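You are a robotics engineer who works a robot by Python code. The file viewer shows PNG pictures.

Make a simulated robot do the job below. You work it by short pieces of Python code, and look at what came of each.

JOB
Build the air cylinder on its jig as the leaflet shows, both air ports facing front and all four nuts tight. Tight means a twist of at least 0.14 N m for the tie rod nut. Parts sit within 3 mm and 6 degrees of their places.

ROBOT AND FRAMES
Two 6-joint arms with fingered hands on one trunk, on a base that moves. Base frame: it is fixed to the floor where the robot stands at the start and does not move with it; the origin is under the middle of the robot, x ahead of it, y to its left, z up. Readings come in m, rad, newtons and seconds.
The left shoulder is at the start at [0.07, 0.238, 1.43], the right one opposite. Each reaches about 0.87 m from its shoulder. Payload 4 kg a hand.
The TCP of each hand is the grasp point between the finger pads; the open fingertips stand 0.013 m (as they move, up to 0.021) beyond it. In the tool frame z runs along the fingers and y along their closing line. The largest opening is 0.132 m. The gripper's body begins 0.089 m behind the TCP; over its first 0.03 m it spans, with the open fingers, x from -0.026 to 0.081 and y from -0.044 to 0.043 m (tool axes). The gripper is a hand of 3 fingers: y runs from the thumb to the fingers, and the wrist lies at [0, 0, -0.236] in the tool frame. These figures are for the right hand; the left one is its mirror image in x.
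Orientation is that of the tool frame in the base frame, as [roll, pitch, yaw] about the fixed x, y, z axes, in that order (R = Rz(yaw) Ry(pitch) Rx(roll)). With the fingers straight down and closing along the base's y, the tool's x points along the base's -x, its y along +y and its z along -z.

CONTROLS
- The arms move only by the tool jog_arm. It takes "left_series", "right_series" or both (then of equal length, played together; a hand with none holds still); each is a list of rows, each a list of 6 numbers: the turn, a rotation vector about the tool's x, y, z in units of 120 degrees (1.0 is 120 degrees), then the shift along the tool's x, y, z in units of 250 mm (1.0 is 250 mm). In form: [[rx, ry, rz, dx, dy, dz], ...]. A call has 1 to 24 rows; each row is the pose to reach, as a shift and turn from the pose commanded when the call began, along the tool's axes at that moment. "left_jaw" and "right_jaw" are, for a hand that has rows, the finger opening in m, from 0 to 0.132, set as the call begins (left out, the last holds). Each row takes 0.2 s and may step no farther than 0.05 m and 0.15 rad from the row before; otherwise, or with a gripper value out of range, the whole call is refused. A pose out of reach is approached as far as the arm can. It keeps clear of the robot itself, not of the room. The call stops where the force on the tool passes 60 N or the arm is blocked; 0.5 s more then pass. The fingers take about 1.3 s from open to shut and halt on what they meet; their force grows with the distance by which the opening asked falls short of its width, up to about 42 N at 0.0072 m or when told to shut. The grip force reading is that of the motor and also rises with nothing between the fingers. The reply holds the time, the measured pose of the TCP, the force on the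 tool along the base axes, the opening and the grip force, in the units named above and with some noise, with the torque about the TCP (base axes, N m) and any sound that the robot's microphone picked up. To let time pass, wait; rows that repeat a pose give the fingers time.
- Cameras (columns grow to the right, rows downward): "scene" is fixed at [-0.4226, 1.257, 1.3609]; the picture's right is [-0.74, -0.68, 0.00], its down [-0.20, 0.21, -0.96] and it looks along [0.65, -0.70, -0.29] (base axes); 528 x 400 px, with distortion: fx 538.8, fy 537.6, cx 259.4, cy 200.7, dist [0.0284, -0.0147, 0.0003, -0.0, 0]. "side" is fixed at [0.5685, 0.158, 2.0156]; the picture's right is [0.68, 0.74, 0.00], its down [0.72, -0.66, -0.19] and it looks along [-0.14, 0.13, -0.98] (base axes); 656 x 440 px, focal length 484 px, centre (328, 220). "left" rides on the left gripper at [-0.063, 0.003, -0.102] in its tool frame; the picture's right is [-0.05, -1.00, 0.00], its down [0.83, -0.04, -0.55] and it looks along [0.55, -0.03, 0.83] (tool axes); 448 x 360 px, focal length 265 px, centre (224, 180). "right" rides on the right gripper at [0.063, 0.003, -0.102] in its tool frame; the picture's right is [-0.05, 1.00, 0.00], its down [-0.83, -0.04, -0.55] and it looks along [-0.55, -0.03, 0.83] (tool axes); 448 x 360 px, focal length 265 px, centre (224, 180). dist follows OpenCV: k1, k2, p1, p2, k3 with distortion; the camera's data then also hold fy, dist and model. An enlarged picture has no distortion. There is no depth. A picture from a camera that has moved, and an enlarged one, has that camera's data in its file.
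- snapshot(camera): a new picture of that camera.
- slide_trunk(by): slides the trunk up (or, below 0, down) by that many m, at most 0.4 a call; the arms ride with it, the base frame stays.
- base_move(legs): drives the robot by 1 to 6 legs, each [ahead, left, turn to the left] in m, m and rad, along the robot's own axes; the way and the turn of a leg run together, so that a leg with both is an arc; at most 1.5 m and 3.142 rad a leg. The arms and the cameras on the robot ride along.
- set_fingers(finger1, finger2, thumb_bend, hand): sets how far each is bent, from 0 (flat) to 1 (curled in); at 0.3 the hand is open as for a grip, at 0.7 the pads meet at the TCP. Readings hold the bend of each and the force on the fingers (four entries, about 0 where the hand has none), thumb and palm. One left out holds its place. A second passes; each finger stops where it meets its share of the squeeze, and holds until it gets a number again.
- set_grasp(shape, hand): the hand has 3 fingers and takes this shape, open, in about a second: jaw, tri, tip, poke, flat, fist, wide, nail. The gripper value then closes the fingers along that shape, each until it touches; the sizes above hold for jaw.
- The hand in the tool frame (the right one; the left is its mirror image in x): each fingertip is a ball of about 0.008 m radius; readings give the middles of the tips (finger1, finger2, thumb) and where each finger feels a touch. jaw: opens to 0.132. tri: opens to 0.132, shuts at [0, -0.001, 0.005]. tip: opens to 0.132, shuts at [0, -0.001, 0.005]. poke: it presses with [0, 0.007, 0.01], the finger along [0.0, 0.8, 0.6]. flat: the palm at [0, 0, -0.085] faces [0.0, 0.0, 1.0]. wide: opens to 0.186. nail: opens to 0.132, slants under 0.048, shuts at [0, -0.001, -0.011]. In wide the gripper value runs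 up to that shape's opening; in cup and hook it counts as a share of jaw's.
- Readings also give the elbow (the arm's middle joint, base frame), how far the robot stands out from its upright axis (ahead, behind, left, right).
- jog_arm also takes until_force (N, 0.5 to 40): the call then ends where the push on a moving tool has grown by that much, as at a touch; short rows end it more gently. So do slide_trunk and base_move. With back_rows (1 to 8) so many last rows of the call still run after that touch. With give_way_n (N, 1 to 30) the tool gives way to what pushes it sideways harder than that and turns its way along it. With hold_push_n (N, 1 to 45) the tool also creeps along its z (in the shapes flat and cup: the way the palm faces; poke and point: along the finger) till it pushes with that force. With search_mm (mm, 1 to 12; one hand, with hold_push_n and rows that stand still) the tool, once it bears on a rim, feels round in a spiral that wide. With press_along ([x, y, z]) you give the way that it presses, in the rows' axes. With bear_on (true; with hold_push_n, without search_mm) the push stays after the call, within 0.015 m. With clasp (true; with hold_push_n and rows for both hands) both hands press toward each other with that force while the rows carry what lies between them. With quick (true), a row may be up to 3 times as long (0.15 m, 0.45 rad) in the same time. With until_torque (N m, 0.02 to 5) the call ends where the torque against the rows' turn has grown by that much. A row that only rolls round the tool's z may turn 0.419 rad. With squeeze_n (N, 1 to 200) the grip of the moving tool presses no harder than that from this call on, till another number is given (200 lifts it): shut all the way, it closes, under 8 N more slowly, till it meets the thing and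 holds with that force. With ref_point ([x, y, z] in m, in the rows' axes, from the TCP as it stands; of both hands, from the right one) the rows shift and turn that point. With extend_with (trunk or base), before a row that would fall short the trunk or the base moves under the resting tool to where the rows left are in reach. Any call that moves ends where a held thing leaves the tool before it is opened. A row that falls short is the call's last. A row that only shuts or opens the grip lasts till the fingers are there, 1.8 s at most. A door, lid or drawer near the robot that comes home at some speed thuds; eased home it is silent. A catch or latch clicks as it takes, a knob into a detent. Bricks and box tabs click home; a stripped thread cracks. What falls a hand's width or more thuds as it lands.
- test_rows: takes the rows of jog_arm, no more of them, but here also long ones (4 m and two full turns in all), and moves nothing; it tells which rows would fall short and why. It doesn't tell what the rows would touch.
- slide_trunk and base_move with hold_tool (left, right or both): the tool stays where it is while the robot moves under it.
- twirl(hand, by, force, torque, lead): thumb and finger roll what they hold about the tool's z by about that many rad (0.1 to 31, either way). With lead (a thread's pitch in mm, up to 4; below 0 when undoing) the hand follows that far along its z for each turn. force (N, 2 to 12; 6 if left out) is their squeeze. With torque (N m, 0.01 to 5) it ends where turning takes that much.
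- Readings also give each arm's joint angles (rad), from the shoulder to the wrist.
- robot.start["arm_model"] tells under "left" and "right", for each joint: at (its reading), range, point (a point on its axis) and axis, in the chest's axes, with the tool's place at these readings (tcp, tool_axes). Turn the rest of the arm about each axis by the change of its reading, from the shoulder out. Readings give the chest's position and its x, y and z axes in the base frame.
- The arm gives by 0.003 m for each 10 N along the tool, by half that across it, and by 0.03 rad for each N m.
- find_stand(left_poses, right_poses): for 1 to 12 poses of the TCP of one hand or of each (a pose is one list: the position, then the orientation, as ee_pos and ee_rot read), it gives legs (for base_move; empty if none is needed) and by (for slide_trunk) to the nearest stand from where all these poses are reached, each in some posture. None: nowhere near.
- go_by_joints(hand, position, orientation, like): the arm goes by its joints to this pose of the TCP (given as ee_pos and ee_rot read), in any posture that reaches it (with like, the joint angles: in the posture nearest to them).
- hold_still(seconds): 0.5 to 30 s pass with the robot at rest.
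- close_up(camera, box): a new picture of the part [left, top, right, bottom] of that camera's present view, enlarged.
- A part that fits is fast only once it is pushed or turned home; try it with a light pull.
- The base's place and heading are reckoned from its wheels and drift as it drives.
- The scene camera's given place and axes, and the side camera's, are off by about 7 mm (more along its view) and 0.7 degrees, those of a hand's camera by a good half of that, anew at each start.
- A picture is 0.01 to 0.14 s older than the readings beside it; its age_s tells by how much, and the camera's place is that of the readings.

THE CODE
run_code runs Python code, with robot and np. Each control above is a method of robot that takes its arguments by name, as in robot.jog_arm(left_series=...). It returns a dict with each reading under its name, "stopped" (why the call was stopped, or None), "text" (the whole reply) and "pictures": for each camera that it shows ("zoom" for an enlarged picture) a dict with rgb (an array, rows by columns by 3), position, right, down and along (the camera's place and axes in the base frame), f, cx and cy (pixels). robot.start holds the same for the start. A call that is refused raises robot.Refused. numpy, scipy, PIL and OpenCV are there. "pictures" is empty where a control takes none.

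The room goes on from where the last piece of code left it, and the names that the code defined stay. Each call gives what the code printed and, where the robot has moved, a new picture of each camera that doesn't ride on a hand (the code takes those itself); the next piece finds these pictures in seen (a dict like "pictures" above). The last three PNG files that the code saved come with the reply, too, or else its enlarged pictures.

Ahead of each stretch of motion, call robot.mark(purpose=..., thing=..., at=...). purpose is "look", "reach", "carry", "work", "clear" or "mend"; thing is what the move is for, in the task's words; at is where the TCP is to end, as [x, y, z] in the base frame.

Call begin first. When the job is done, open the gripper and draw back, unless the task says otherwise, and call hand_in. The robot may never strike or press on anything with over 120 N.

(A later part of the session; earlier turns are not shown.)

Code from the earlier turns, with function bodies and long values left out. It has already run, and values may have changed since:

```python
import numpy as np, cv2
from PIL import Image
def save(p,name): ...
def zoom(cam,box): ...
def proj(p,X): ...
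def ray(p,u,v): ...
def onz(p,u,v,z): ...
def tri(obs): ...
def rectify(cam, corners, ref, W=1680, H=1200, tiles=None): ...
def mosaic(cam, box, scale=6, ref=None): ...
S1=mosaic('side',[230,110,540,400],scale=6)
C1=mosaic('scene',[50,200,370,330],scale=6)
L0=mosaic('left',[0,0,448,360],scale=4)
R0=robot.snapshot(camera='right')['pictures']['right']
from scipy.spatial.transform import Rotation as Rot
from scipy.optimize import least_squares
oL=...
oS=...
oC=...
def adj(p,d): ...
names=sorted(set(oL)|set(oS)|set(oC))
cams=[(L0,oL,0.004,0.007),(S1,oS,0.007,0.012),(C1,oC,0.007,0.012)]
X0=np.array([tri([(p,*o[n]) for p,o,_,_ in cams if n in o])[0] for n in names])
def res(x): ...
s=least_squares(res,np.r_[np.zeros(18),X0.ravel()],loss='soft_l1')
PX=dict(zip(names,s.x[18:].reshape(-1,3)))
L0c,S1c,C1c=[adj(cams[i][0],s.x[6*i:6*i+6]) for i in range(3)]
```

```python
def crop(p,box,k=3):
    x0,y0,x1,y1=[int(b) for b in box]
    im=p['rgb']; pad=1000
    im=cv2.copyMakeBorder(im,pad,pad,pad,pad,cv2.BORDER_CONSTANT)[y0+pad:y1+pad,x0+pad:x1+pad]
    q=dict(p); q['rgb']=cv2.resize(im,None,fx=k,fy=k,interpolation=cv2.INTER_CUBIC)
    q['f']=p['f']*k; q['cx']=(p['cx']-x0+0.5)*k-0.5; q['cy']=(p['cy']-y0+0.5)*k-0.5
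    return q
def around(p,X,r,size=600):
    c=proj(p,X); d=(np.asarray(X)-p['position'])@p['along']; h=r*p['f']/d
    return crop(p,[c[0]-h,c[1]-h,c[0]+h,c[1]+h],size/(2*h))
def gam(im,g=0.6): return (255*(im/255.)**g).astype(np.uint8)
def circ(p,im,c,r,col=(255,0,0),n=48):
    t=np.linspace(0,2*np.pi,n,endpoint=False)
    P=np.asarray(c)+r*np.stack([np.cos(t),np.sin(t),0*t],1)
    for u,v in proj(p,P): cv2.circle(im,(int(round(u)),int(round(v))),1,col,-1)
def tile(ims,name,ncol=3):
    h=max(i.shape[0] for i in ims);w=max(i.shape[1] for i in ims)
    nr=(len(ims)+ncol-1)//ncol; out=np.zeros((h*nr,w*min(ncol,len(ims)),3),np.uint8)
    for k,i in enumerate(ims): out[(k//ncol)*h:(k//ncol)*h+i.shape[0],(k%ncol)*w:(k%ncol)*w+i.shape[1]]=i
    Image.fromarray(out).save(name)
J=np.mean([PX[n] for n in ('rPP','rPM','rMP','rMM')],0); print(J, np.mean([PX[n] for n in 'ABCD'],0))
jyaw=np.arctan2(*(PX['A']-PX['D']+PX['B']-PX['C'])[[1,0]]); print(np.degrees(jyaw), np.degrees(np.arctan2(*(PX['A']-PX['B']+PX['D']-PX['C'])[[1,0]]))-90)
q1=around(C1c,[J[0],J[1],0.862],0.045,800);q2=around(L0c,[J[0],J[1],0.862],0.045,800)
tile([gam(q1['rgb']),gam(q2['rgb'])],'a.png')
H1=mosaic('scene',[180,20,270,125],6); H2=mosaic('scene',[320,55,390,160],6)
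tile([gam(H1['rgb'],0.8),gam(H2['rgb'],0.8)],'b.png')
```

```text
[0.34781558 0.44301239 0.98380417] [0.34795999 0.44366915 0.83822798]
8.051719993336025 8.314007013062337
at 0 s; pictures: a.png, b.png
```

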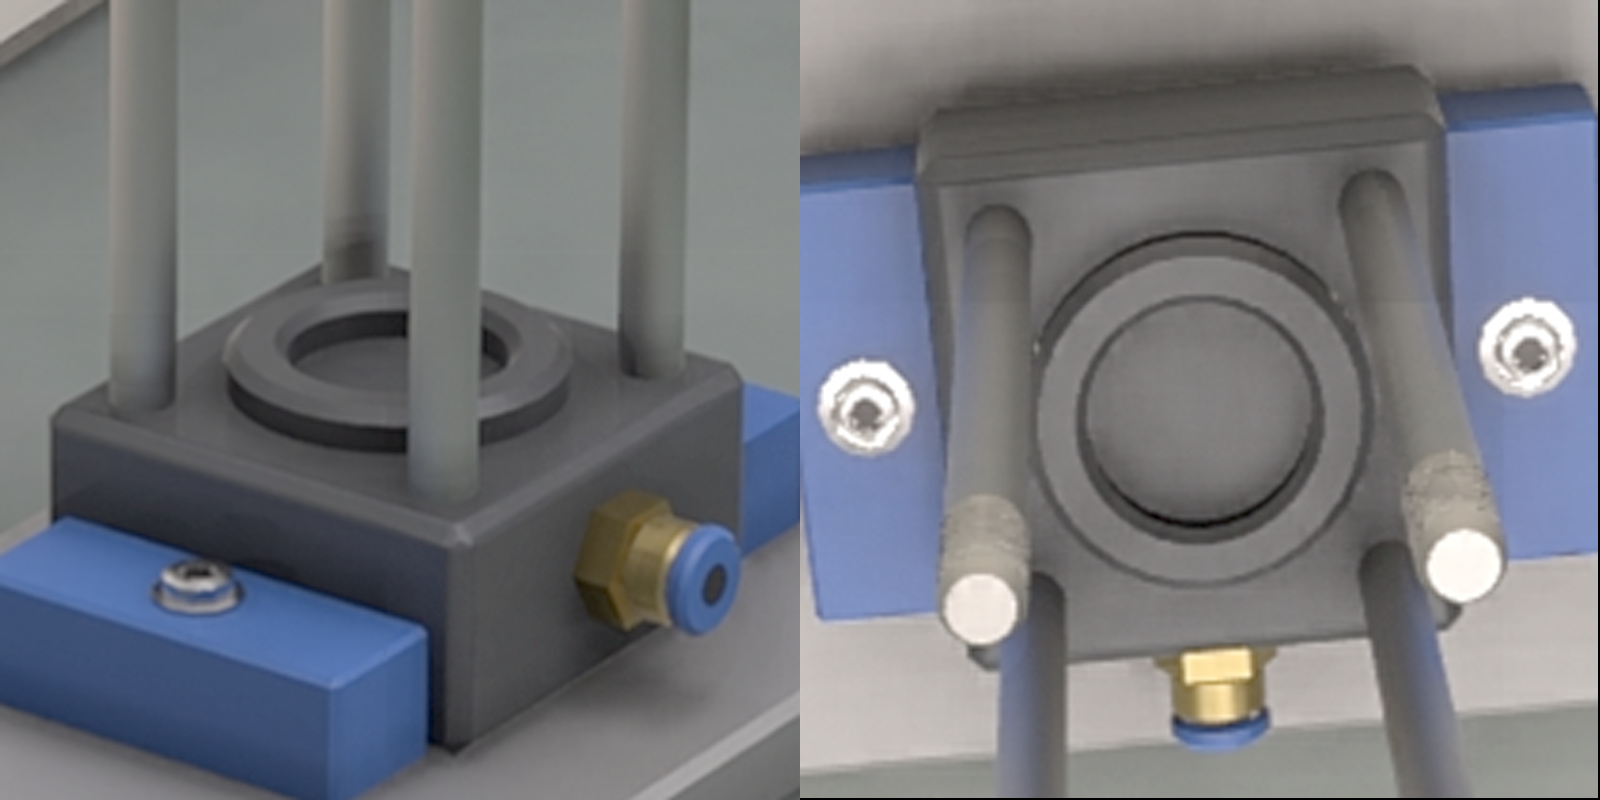

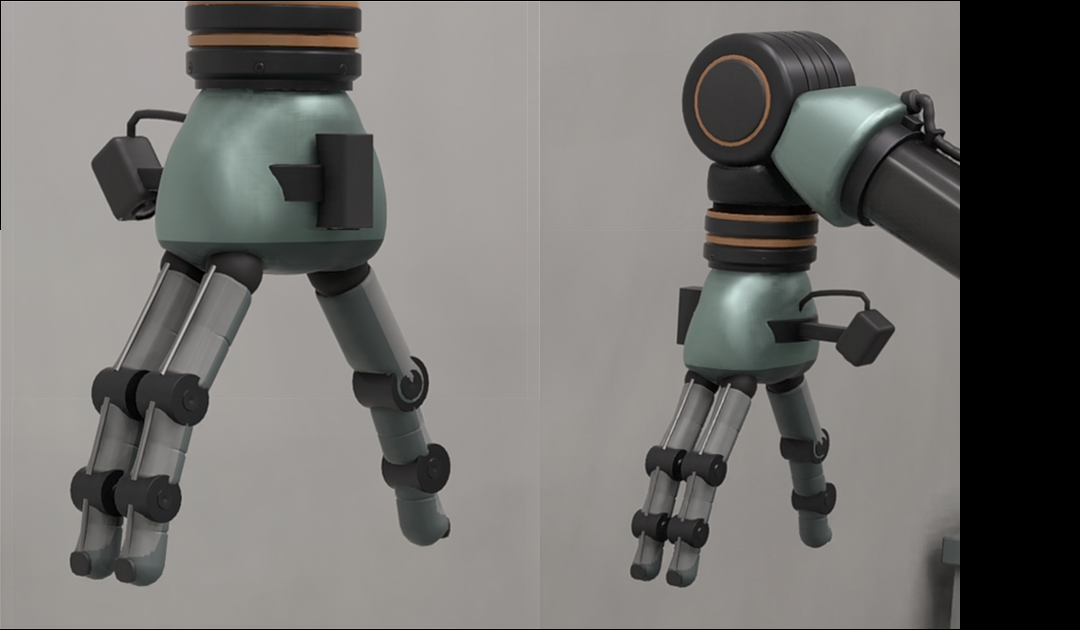

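```python
def scaled(p,X,r=0.03,size=600,g=0.7):
    q=around(p,X,r,size); im=gam(q['rgb'],g).copy()
    for k in range(0,size,50):
        cv2.line(im,(k,0),(k,8),(255,255,0),1);cv2.line(im,(0,k),(8,k),(255,255,0),1)
    return q,im
print(onz(C1c,290,458,0.85),onz(C1c,292,512,0.824))
ims=[];Q={}
for n,X in [('orange',PX['orange']-[0,0,.005]),('bush',PX['bush']-[0,0,.01]),('nut1',PX['nut1']-[0,0,.006]),('spring',PX['spring']-[0,0,.02]),('cap',onz(C1c,292,512,0.824)+[0,0,.012]),('tube',PX['tube'])]:
    q,im=scaled(C1c,X);Q[n]=q;ims.append(im)
tile(ims,'a.png')
ims=[]
for n,p,X in [('hc',C1c,PX['hc']-[0,0,.01]),('hcS',S1c,PX['hc']),('hcL',L0c,PX['hc']),('washer',S1c,onz(S1c,628,1234,0.832)),('piston',S1c,onz(S1c,872,1537,0.84)),('tubeS',S1c,PX['tube'])]:
    q,im=scaled(p,X,r=0.05);Q[n]=q;ims.append(im);print(n,X)
tile(ims,'b.png')
```

```text
[0.59824765 0.68855015 0.85      ] [0.60640325 0.68501939 0.824     ]
hc [0.32710308 0.21674226 0.83903413]
hcS [0.32710308 0.21674226 0.84903413]
hcL [0.32710308 0.21674226 0.84903413]
washer [0.58765875 0.15559524 0.832     ]
piston [0.73811615 0.14746827 0.84      ]
tubeS [0.55107596 0.7618012  0.91005087]
at 0 s; pictures: a.png, b.png
```

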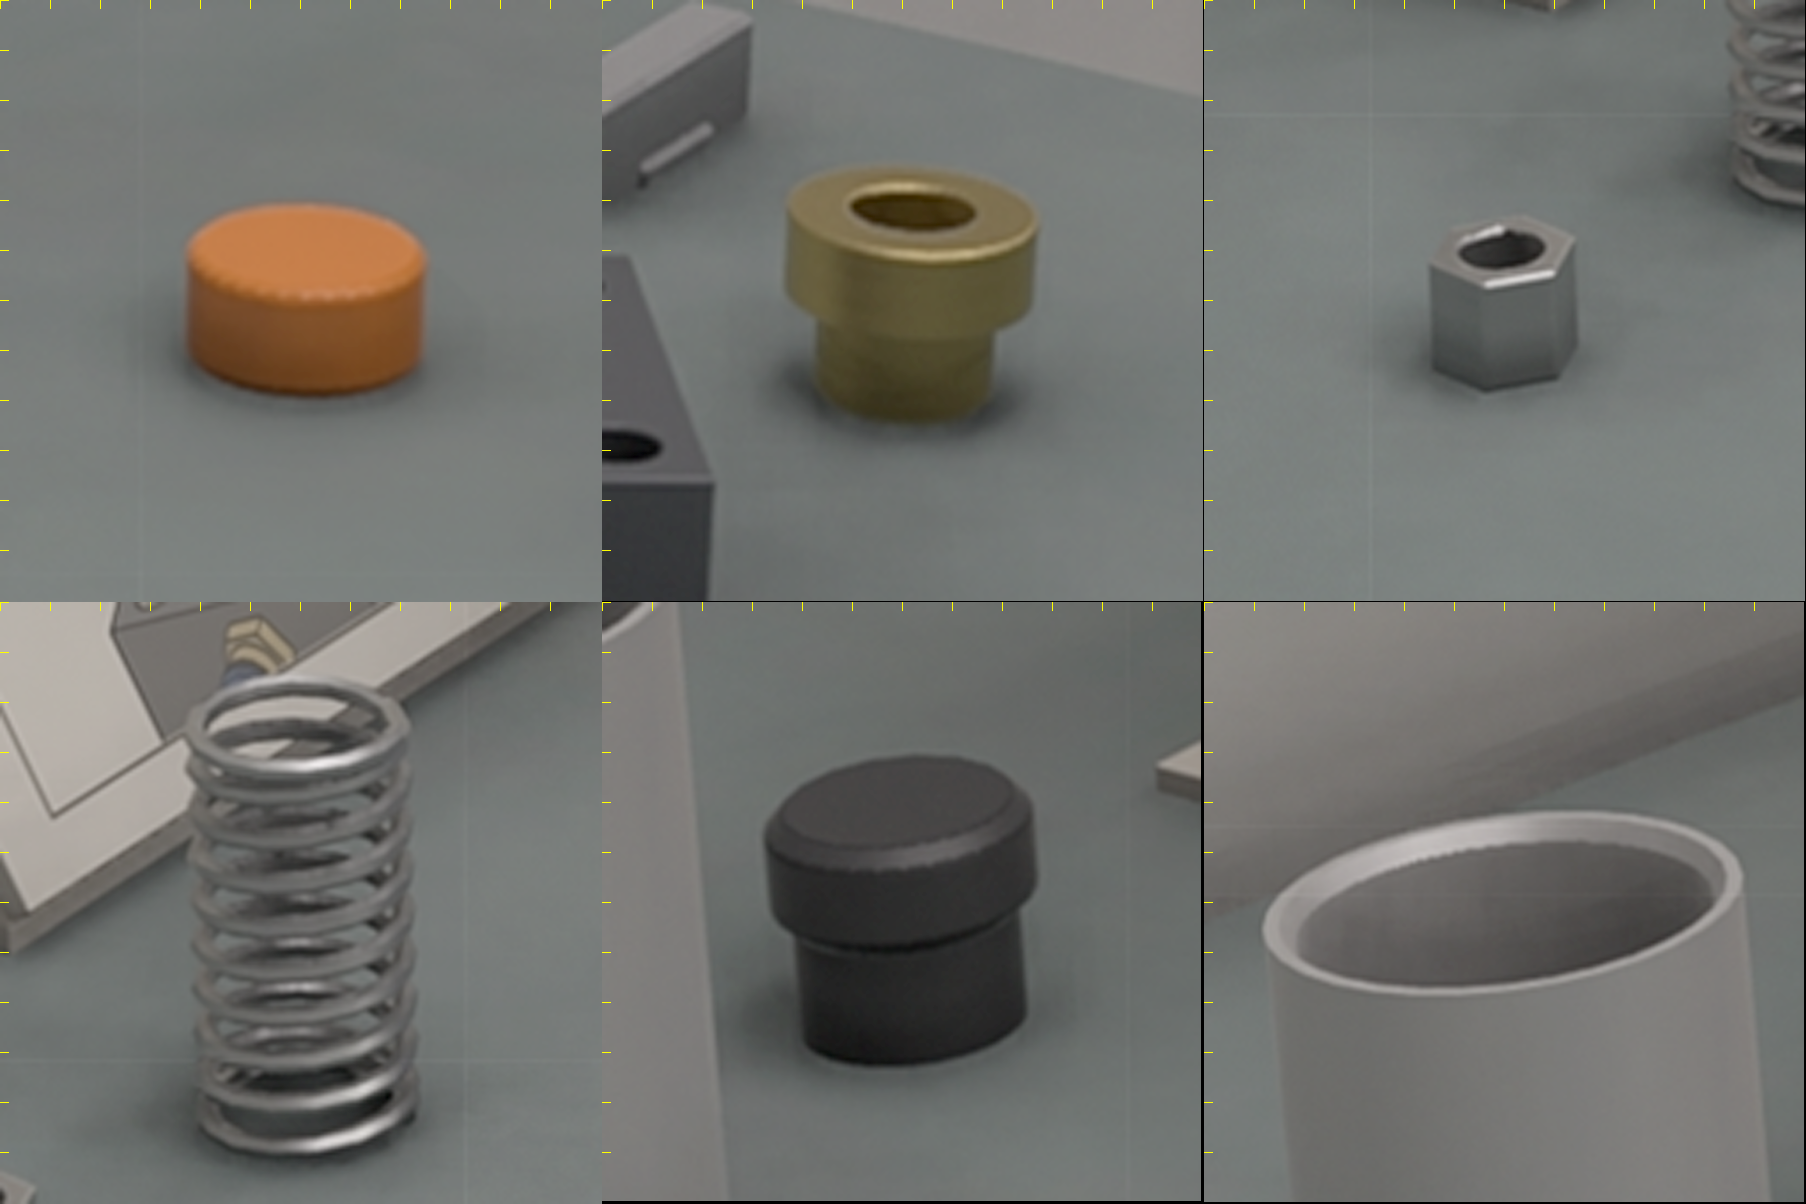

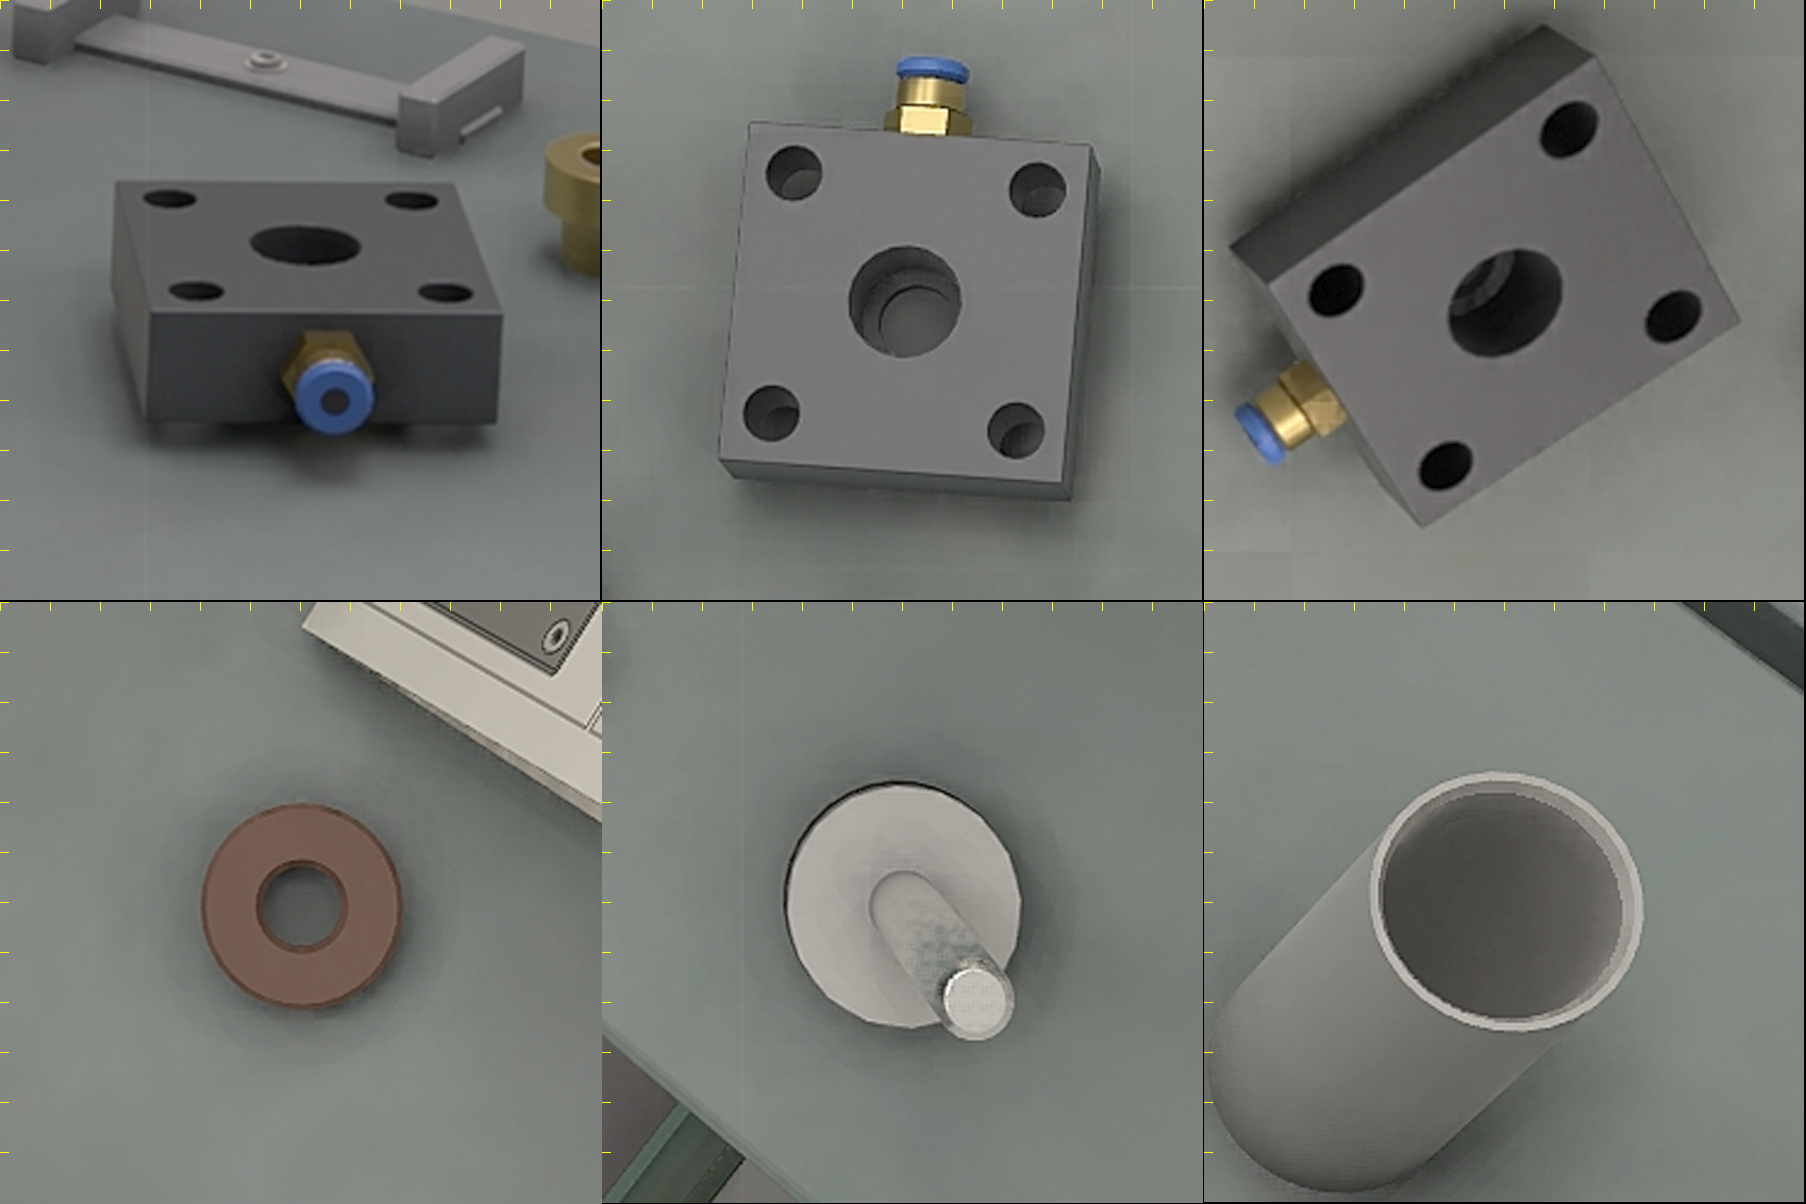

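```python
S2=mosaic('side',[0,0,656,440],scale=2.5); save(S2,'a.png')
C2=mosaic('scene',[0,0,528,400],scale=3); Image.fromarray(gam(C2['rgb'],0.7)).save('b.png')
dS=s.x[6:12].copy(); dC=s.x[12:18].copy()
S2c=adj(S2,dS);C2c=adj(C2,dC)
```

```text
at 0 s; pictures: a.png, b.png
```

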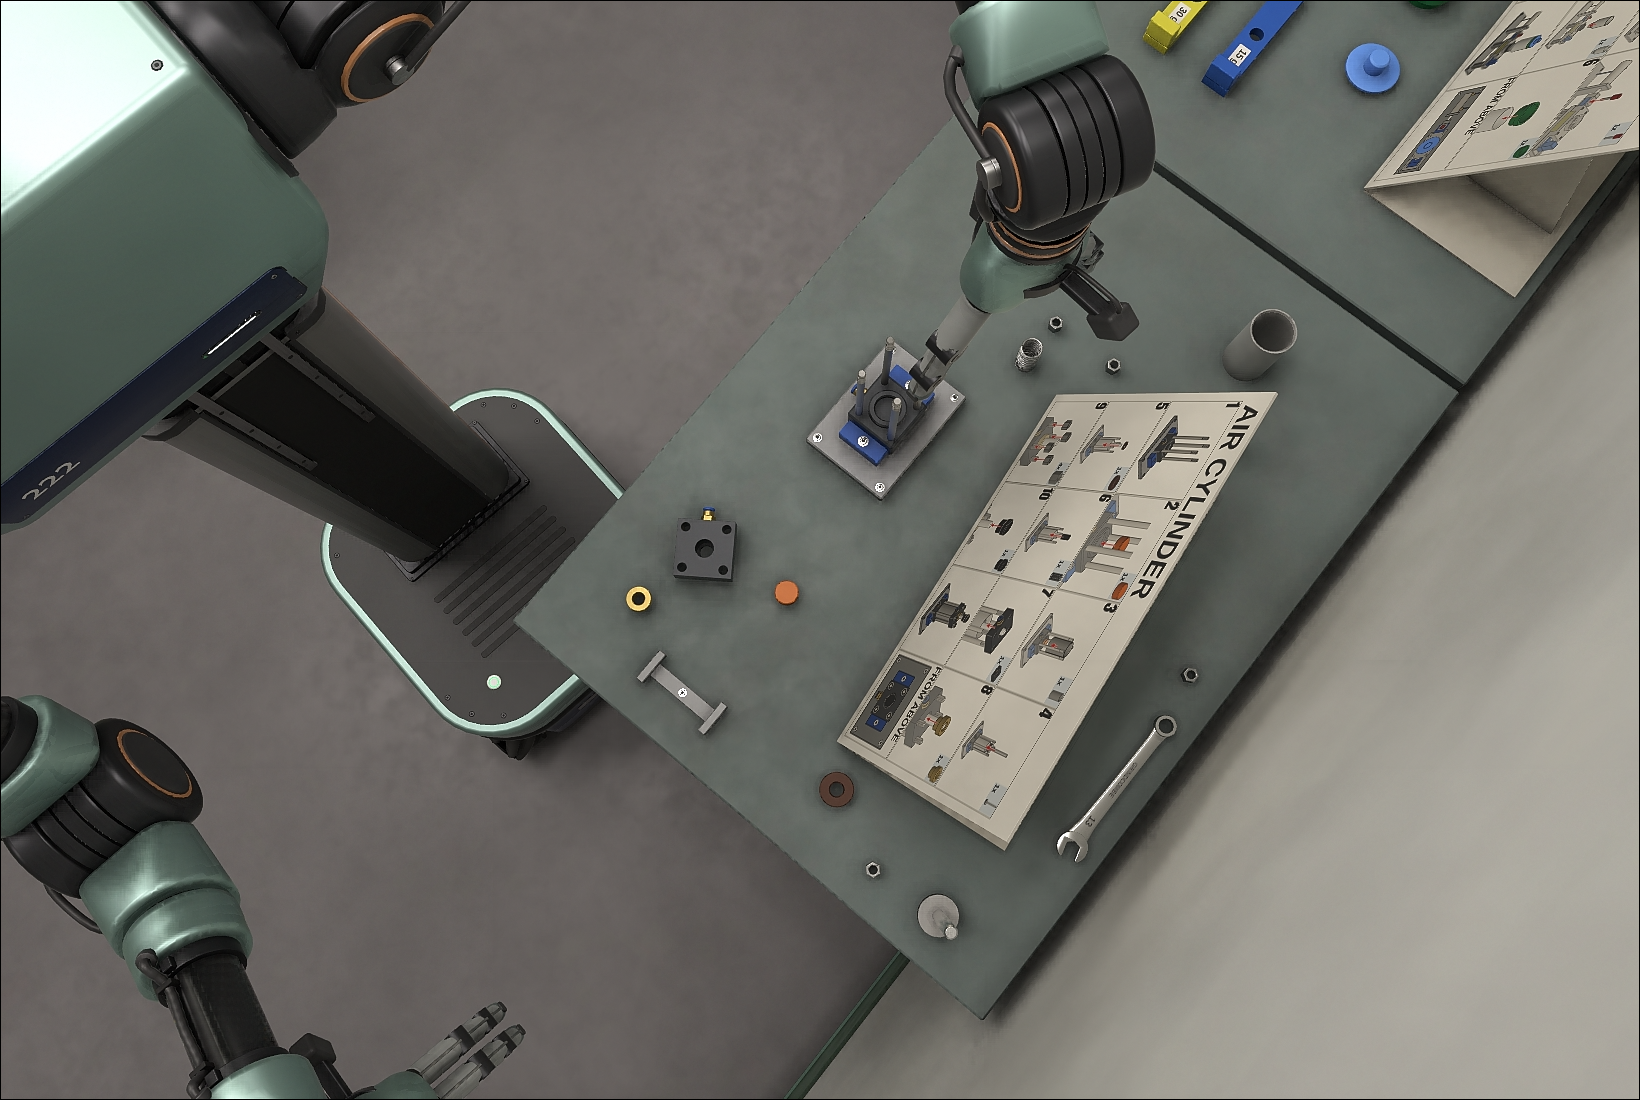

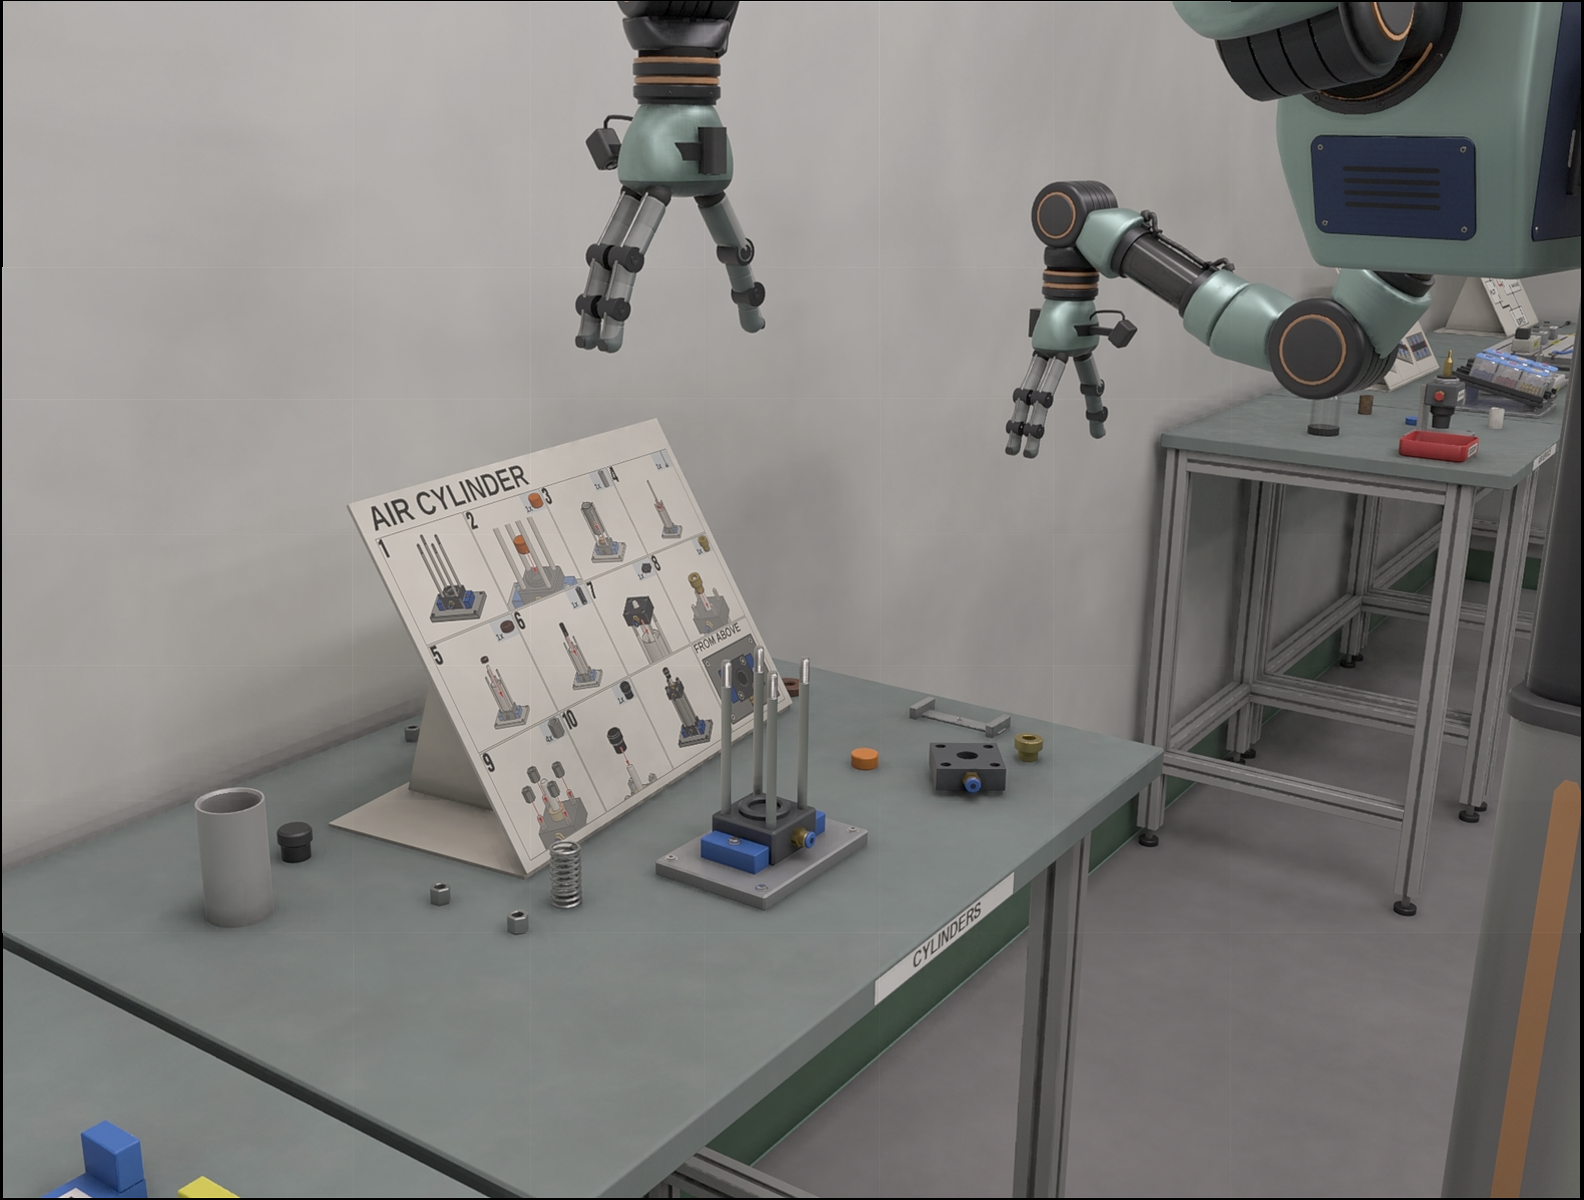

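```python
ZT=0.825
for n,uv in dict(FR=(515,622),BR=(984,1019),BLc=(1455,391),FLish=(1155,170),front=(945,122)).items(): print(n,onz(S2c,*uv,ZT).round(3))
for z in (0.2,0.25,0.3):
    print(z,[onz(S2c,*uv,z).round(3)[:2] for uv in [(325,545),(495,392),(490,735),(585,675),(620,490),(410,578),(528,483)]])
print('leg', onz(C2c,1090,838,0.80),onz(C2c,1030,880,0.79))
print('other bench',onz(C2c,1162,437,ZT),onz(C2c,1510,475,ZT))
print('nut3',onz(S1c,716,1427,0.837)); print('leaf base',onz(C2c,330,826,0.827))
TLp=tri([(S2c,1277,392),(C2c,347,505)]);TRp=tri([(S2c,1008,833),(C2c,657,419)]);print(TLp,TRp)
print('chest',onz(S2c,328,240,1.35),onz(S2c,5,525,1.27), onz(S2c,300,295,1.27))
# kinematics
AM=robot.start['arm_model']
def fk(side,q,chest=np.zeros(3),Rc=np.eye(3),full=False):
    m=AM[side];R=np.eye(3);t=np.zeros(3);pts=[]
    for i in range(7):
        p=np.array(m['point'][i]);a=np.array(m['axis'][i])
        pts.append(R@p+t)
        if np.linalg.norm(a)<0.5: continue
        Ri=Rot.from_rotvec(a/np.linalg.norm(a)*(q[i]-m['at'][i])).as_matrix()
        t=t+R@(p-Ri@p);R=R@Ri
    P=R@np.array(m['tcp'])+t; Rt=R@np.array(m['tool_axes']).T
    if full: return Rc@P+chest,Rc@Rt,np.array(pts)@Rc.T+chest
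    return Rc@P+chest,Rc@Rt
st=robot.start
print(fk('left',st['left_joint angles'],np.array(st['chest position']),np.array(st['chest axes']).T))
def ik(side,P,R,q0,chest,Rc=np.eye(3)):
    m=AM[side];idx=[0,1,3,4,5,6]
    lo=np.array([m['range'][i][0] for i in idx]);hi=np.array([m['range'][i][1] for i in idx])
    def f(x):
        q=np.zeros(7);q[idx]=x;p,r=fk(side,q,chest,Rc)
        return np.r_[p-P,0.2*Rot.from_matrix(r@R.T).as_rotvec()]
    s_=least_squares(f,np.clip(np.array(q0)[idx],lo+1e-4,hi-1e-4),bounds=(lo,hi),xtol=1e-6,ftol=1e-8)
    q=np.zeros(7);q[idx]=s_.x
    return q,np.linalg.norm(s_.fun)
def Rtool(yaw,tilt=0.0):
    # yaw: base heading of the tool's -x (left camera side); tilt>0 : fingers swing toward that heading
    return Rot.from_euler('z',yaw).as_matrix()@Rot.from_euler('y',-tilt).as_matrix()@np.diag([-1.,1,-1])
def allik(side,P,R,chest,Rc=np.eye(3),n=25):
    rng=np.random.default_rng(0);out=[]
    rg=np.array(AM[side]['range'])
    for k in range(n):
        q,e=ik(side,P,R,rng.uniform(rg[:,0],rg[:,1]+1e-9),chest,Rc)
        if e<5e-4 and not any(np.abs(q-o).max()<0.05 for o in out): out.append(q)
    return out
ch=np.array(st['chest position'])
for n,P,R in [('bumper',[.4125,.2487,.836],Rtool(0,.9)),('jigtilt',[.348,.443,.87],Rtool(jyaw,.9)),('jigtop',[.348,.443,1.0],Rtool(jyaw)),('tube',[.551,.762,.9],Rtool(0))]:
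    print(n)
    for q in allik('left',np.array(P),R,ch): print('  ',q.round(2),fk('left',q,ch,full=True)[2][3].round(2))
```

```text
FR [0.251 0.029 0.825]
BR [0.837 0.115 0.825]
BLc [0.721 0.899 0.825]
FLish [0.339 0.846 0.825]
front [0.146 0.719 0.825]
0.2 [array([-0.203, -0.177]), array([-0.216,  0.173]), array([ 0.191, -0.173]), array([ 0.218, -0.011]), array([0.037, 0.215]), array([-0.075, -0.113]), array([-0.068,  0.116])]
0.25 [array([-0.182, -0.168]), array([-0.195,  0.172]), array([ 0.201, -0.164]), array([ 0.228, -0.006]), array([0.051, 0.213]), array([-0.058, -0.105]), array([-0.051,  0.118])]
0.3 [array([-0.161, -0.159]), array([-0.173,  0.172]), array([ 0.211, -0.155]), array([ 0.237, -0.002]), array([0.066, 0.211]), array([-0.04 , -0.098]), array([-0.033,  0.119])]
leg [0.21830757 0.19211926 0.8       ] [0.22111723 0.27285829 0.79      ]
other bench [ 1.01878365 -1.29572431  0.825     ] [ 0.45476536 -1.4103121   0.825     ]
nut3 [0.66638699 0.13063399 0.837     ]
leaf base [0.62939348 0.64101366 0.827     ]
(array([0.59144972, 0.62938118, 1.08928439]), [0.00035325642806391497, 0.00035325642806408194]) (array([0.69377064, 0.22865785, 1.08948973]), [0.0006277831768575179, 0.0006277831768574307])
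chest [0.13884816 0.14906093 1.35      ] [ 0.10156875 -0.12396375  1.27      ] [0.10587403 0.11052952 1.27      ]
(array([0.41789274, 0.45750523, 1.21950397]), array([[-1.00000955e+00, -2.06921454e-04,  1.34871565e-03],
       [-2.11769576e-04,  1.00000015e+00,  1.36637989e-03],
       [-1.34900282e-03,  1.36609233e-03, -1.00000975e+00]]))
bumper
   [-0.49  0.03  0.    1.66  0.02 -0.28  1.58] [-0.05  0.25  1.13]
jigtilt
   [-0.74  0.63  0.    1.72 -0.62 -0.21  2.91] [-0.08  0.43  1.22]
   [-0.74  0.63  0.    1.72  2.52  0.21 -0.23] [-0.08  0.43  1.22]
jigtop
   [-0.39  1.22  0.    1.99 -2.04  1.36 -1.03] [0.06 0.54 1.32]
   [-0.39  1.22  0.    1.99  1.1  -1.36  2.12] [0.06 0.54 1.32]
   [-0.84  1.92  0.    1.99  1.43 -0.69  2.36] [0.17 0.54 1.48]
   [-0.83  1.92  0.    1.99 -1.71  0.69 -0.78] [0.17 0.54 1.48]
tube
at 0 s; pictures: none, as the robot has not moved
```

```python
UB=np.array([np.cos(jyaw),np.sin(jyaw),0]);VB=np.array([-np.sin(jyaw),np.cos(jyaw),0]);O=np.array([0.251,0.029,0])
def tob(X): X=np.asarray(X,float); return np.array([(X-O)@UB,(X-O)@VB,X[2]])
def frb(u,v,z): return O+u*UB+v*VB+np.array([0,0,z])
print('leg rays',[tob(onz(C2c,uu,900,z)).round(3) for uu in (1029,1087) for z in (0.78,0.75,0.72,0.69)])
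print('wall',[tob(onz(S2c,uu,vv,z)).round(3) for uu,vv in ((908,960),(808,1090)) for z in (0.0,0.1)])
robot.mark(purpose='reach',thing='orange bumper',at=[0.4125,0.2487,0.834])
r=robot.set_grasp(shape='tip',hand='left'); print(r['text'])
H1=mosaic('scene',[180,20,270,125],6); H2=robot.snapshot(camera='left')['pictures']['left']
tile([gam(H1['rgb'],0.8),H2['rgb']],'b.png')
```

```text
leg rays [array([-0.002,  0.259,  0.78 ]), array([0.024, 0.205, 0.75 ]), array([0.049, 0.15 , 0.72 ]), array([0.074, 0.096, 0.69 ]), array([-0.038,  0.232,  0.78 ]), array([-0.015,  0.177,  0.75 ]), array([0.008, 0.121, 0.72 ]), array([0.032, 0.065, 0.69 ])]
wall [array([ 0.623, -0.059,  0.   ]), array([ 0.608, -0.052,  0.1  ]), array([ 0.624, -0.311,  0.   ]), array([ 0.61 , -0.292,  0.1  ])]
clock: 0.9
left_ee_pos: [0.4202, 0.4577, 1.217]
left_ee_rot: [-3.141, -0.002, 3.141]
left_force: [0.5, 0.1, -0.8]
left_ft_torque: [-0.01, -0.02, -0.03]
left_opening: 0.1317
left_grasp_force: 0.0
left_shape: tip
left_bend: [0.3, 0.3, 0.3]
left_finger forces: [0.0, 0.0, 0.0, 0.1, 0.0, 0.1]
left_fingertips: [[-0.0115, 0.0738, 0.0055], [0.0116, 0.0742, 0.0043], [0.0, -0.0757, 0.004]]
left_joint angles: [-0.19, 1.965, 0.0, 1.927, -1.262, 1.257, -1.225]
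left_elbow: [0.1216, 0.5338, 1.5449]
right_ee_pos: [0.5433, -0.2369, 1.0315]
right_ee_rot: [-3.141, 0.0, 3.141]
right_force: [0.4, 0.1, -0.5]
right_ft_torque: [-0.01, -0.03, 0.0]
right_opening: 0.1318
right_grasp_force: 0.1
right_shape: jaw
right_bend: [0.3, 0.3, 0.3]
right_finger forces: [0.0, 0.0, 0.0, 0.0, 0.0, 0.0]
right_fingertips: [[0.011, 0.0747, 0.0049], [-0.0119, 0.0747, 0.0054], [0.0005, -0.0749, 0.0034]]
right_joint angles: [0.478, 0.0, 0.0, 1.539, -0.002, -2.016, -1.573]
right_elbow: [0.2466, -0.2374, 1.1586]
trunk travel left (down, up): [-0.875, 0.065]
robot x, y, heading: [-0.0002, -0.0013, 0.002]
stands out: [0.583, 0.235, 0.609, 0.323]
chest position: [0.0038, 0.0015, 1.4286]
chest axes: [[1.0, 0.0, -0.0024], [0.0, 1.0, -0.001], [0.0024, 0.001, 1.0]]
at 1 s; pictures: scene, side, b.png
```

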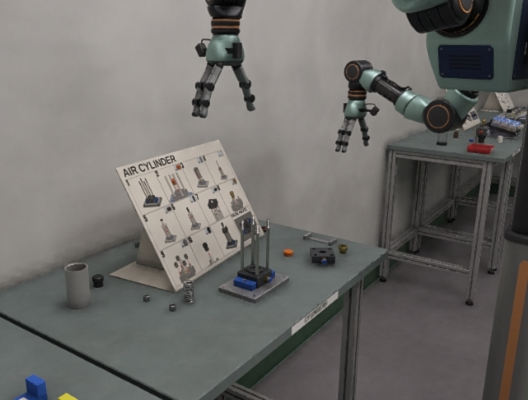

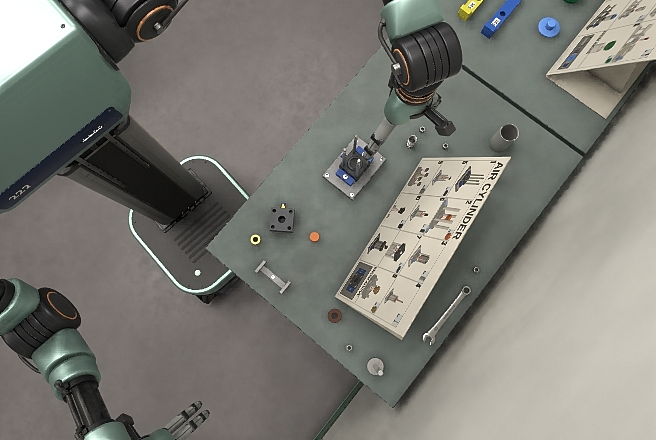

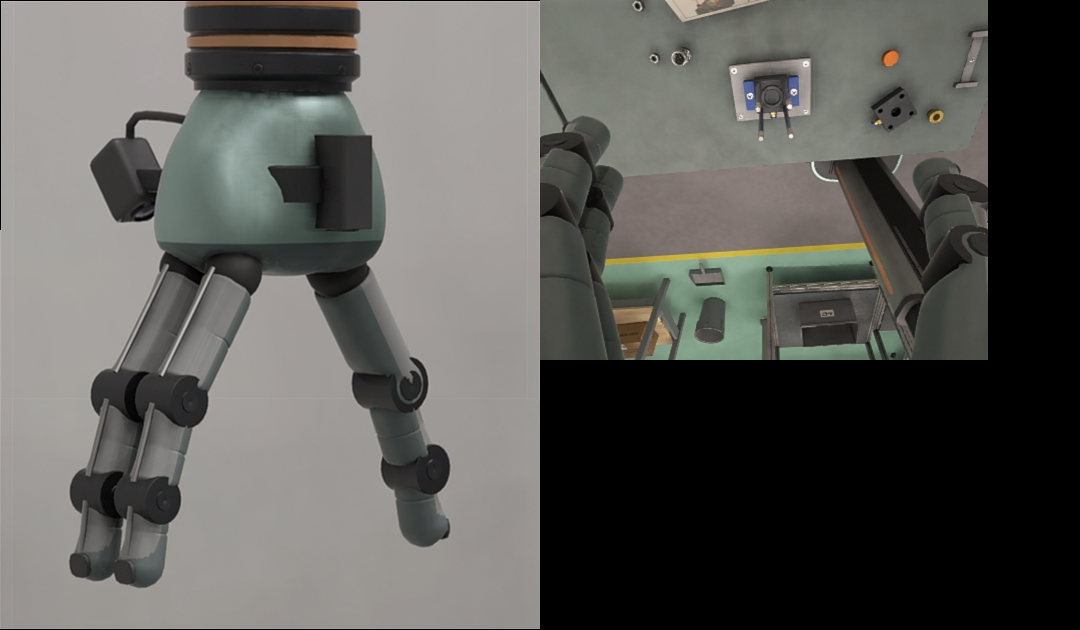

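```python
import time
ST=r
def upd(r):
    global ST
    if 'left_ee_pos' in r: ST=r
    return r
def cur():
    return np.array(ST['left_ee_pos'],float),Rot.from_euler('xyz',ST['left_ee_rot']).as_matrix()
def chest():
    A=np.array(ST['chest axes']).T;U,_,Vt=np.linalg.svd(A)
    return np.array(ST['chest position'],float),U@Vt
SH=np.array([0.0666,0.2380,0.0005])
def aik(P,R,ch,Rc=np.eye(3),up=False,wb=-1):
    # analytic left arm IK; returns q, elbow, wrist or None
    W=P-0.236*R[:,2]; w=Rc.T@(W-ch)-SH; r2=w@w
    c=(r2-0.3218**2-0.3169**2)/(2*0.3218*0.3169)
    if abs(c)>1: return None
    q4=np.arccos(c)+0.188
    a=0.0307+0.3169*np.sin(q4-0.092);L=0.3204+0.3169*np.cos(q4-0.092)
    if abs(w[1])>L: return None
    q2=np.arcsin(w[1]/L)
    if up:q2=np.pi-q2
    q1=np.arctan2(w[0],-w[2])-np.arctan2(a,L*np.cos(q2)); q1=(q1+2)%(2*np.pi)-2
    Ru=Rot.from_rotvec([0,-q1,0]).as_matrix()@Rot.from_rotvec([q2,0,0]).as_matrix()
    E=ch+Rc@(SH+Ru@np.array([0.0307,0,-0.3204]))
    Rf=Rc@Ru@Rot.from_rotvec([0,-q4,0]).as_matrix()
    M=Rf.T@R@np.diag([-1.,1,-1])   # = Rz(q5) Ry(-q6) Rz(q7-pi/2)
    e=Rot.from_matrix(M).as_euler('ZYZ')
    q5,q6,q7=e[0],-e[1],e[2]+np.pi/2
    if wb>0: q5+=np.pi;q6=-q6;q7+=np.pi
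    wr=lambda x:(x+np.pi)%(2*np.pi)-np.pi
    return np.array([q1,q2,0,q4,wr(q5),q6,wr(q7)]),E,W
ch,Rc=chest()
print(aik(*cur(),ch,Rc,up=True,wb=1)[0].round(2),ST['left_joint angles'])
print(aik(np.array([.348,.443,1.0]),Rtool(jyaw),ch,Rc)[0].round(2))
for yw in (30,50,70,90):
    o=aik(np.array([.4125,.2487,.836]),Rtool(jyaw+np.radians(yw),.9),ch,Rc); print(yw,None if o is None else (o[0].round(2),o[1].round(2),o[2].round(2)))
for z in (0.87,1.01):
  for yw in (0,90):
    o=aik(np.array([.348,.443,z]),Rtool(jyaw+np.radians(yw),.9),ch,Rc); print('jig',z,yw,None if o is None else (o[0].round(2),o[1].round(2),o[2].round(2)))
q0=np.array(ST['left_joint angles'])
for P,yw in (([.39,.21,1.0],60),([.40,.22,0.95],60)):
    q1=aik(np.array(P),Rtool(jyaw+np.radians(yw),.9),ch,Rc)[0]; print(q1.round(2))
    for t in np.linspace(0,1,11):
        p,R_,pts=fk('left',q0+t*(q1-q0),ch,Rc,True); print('  ',p.round(3),R_[:,2].round(2),pts[3].round(2),pts[5].round(2))
```

```text
[-0.21  1.99  0.    1.92 -1.24  1.23 -1.23] [-0.19, 1.965, 0.0, 1.927, -1.262, 1.257, -1.225]
[-0.39  1.23  0.    2.    1.1  -1.35  2.12]
30 (array([-0.37, -0.29,  0.  ,  1.54, -1.27, -0.63,  2.9 ]), array([-0.01,  0.15,  1.13]), array([0.27, 0.13, 0.98]))
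50 (array([-0.21, -0.37,  0.  ,  1.37, -1.41, -0.96, -3.09]), array([0.04, 0.12, 1.13]), array([0.31, 0.09, 0.98]))
70 (array([-0.  , -0.37,  0.  ,  1.15, -1.35, -1.29, -2.85]), array([0.1 , 0.12, 1.13]), array([0.37, 0.07, 0.98]))
90 (array([ 0.25, -0.32,  0.  ,  0.85, -1.16, -1.57, -2.58]), array([0.17, 0.14, 1.14]), array([0.44, 0.07, 0.98]))
jig 0.87 0 (array([-0.74,  0.64,  0.  ,  1.73, -0.63, -0.21,  2.92]), array([-0.08,  0.43,  1.22]), array([0.16, 0.42, 1.02]))
jig 0.87 90 (array([-0.09,  0.05,  0.  ,  1.47, -0.83, -1.55, -2.9 ]), array([0.07, 0.26, 1.11]), array([0.37, 0.26, 1.02]))
jig 1.01 0 None
jig 1.01 90 (array([-0.12,  0.09,  0.  ,  1.94, -0.84, -1.86,  3.05]), array([0.06, 0.27, 1.11]), array([0.37, 0.26, 1.16]))
[-0.4  -0.89  0.    1.86 -1.72 -0.96  2.91]
   [0.418 0.458 1.219] [-0. -0. -1.] [0.12 0.53 1.54] [0.42 0.46 1.46]
   [0.455 0.408 1.164] [ 0.21 -0.29 -0.93] [0.11 0.56 1.46] [0.4  0.48 1.38]
   [0.491 0.359 1.132] [ 0.43 -0.5  -0.75] [0.09 0.55 1.37] [0.39 0.48 1.31]
   [0.522 0.321 1.119] [ 0.65 -0.57 -0.51] [0.06 0.52 1.28] [0.37 0.46 1.24]
   [0.546 0.301 1.114] [ 0.83 -0.5  -0.26] [0.04 0.47 1.21] [0.35 0.42 1.18]
   [0.557 0.295 1.108] [ 0.95 -0.29 -0.08] [0.02 0.4  1.16] [0.33 0.36 1.13]
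   [0.553 0.298 1.094] [ 1.   -0.01  0.01] [0.   0.32 1.12] [0.32 0.3  1.09]
   [0.532 0.3   1.071] [ 0.95  0.3  -0.03] [-0.01  0.23  1.12] [0.31 0.23 1.08]
   [0.495 0.289 1.042] [ 0.81  0.56 -0.18] [-0.01  0.14  1.13] [0.3  0.16 1.08]
   [0.445 0.259 1.014] [ 0.58  0.71 -0.39] [0.   0.05 1.17] [0.31 0.09 1.11]
   [0.39  0.208 1.001] [ 0.29  0.73 -0.62] [ 0.02 -0.01  1.23] [0.32 0.04 1.15]
[-0.3  -0.67  0.    1.71 -1.56 -1.08  3.  ]
   [0.418 0.458 1.219] [-0. -0. -1.] [0.12 0.53 1.54] [0.42 0.46 1.46]
   [0.463 0.414 1.173] [ 0.23 -0.28 -0.93] [0.11 0.56 1.46] [0.41 0.48 1.39]
   [0.506 0.376 1.149] [ 0.47 -0.47 -0.75] [0.09 0.56 1.38] [0.4  0.49 1.33]
   [0.543 0.353 1.138] [ 0.69 -0.52 -0.5 ] [0.07 0.53 1.3 ] [0.38 0.48 1.26]
   [0.569 0.345 1.129] [ 0.86 -0.43 -0.26] [0.05 0.49 1.23] [0.37 0.45 1.19]
   [0.58  0.35  1.115] [ 0.97 -0.22 -0.08] [0.04 0.43 1.17] [0.35 0.4  1.13]
   [0.574 0.357 1.089] [ 1.    0.06 -0.01] [0.02 0.36 1.13] [0.34 0.34 1.09]
   [0.549 0.355 1.051] [ 0.93  0.35 -0.05] [0.02 0.28 1.11] [0.33 0.27 1.06]
   [0.509 0.334 1.008] [ 0.79  0.59 -0.2 ] [0.01 0.19 1.12] [0.32 0.2  1.06]
   [0.457 0.289 0.97 ] [ 0.56  0.72 -0.41] [0.02 0.11 1.14] [0.32 0.12 1.07]
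   [0.4   0.218 0.95 ] [ 0.29  0.73 -0.62] [0.03 0.04 1.18] [0.33 0.05 1.1 ]
at 1 s; pictures: none, as the robot has not moved
```

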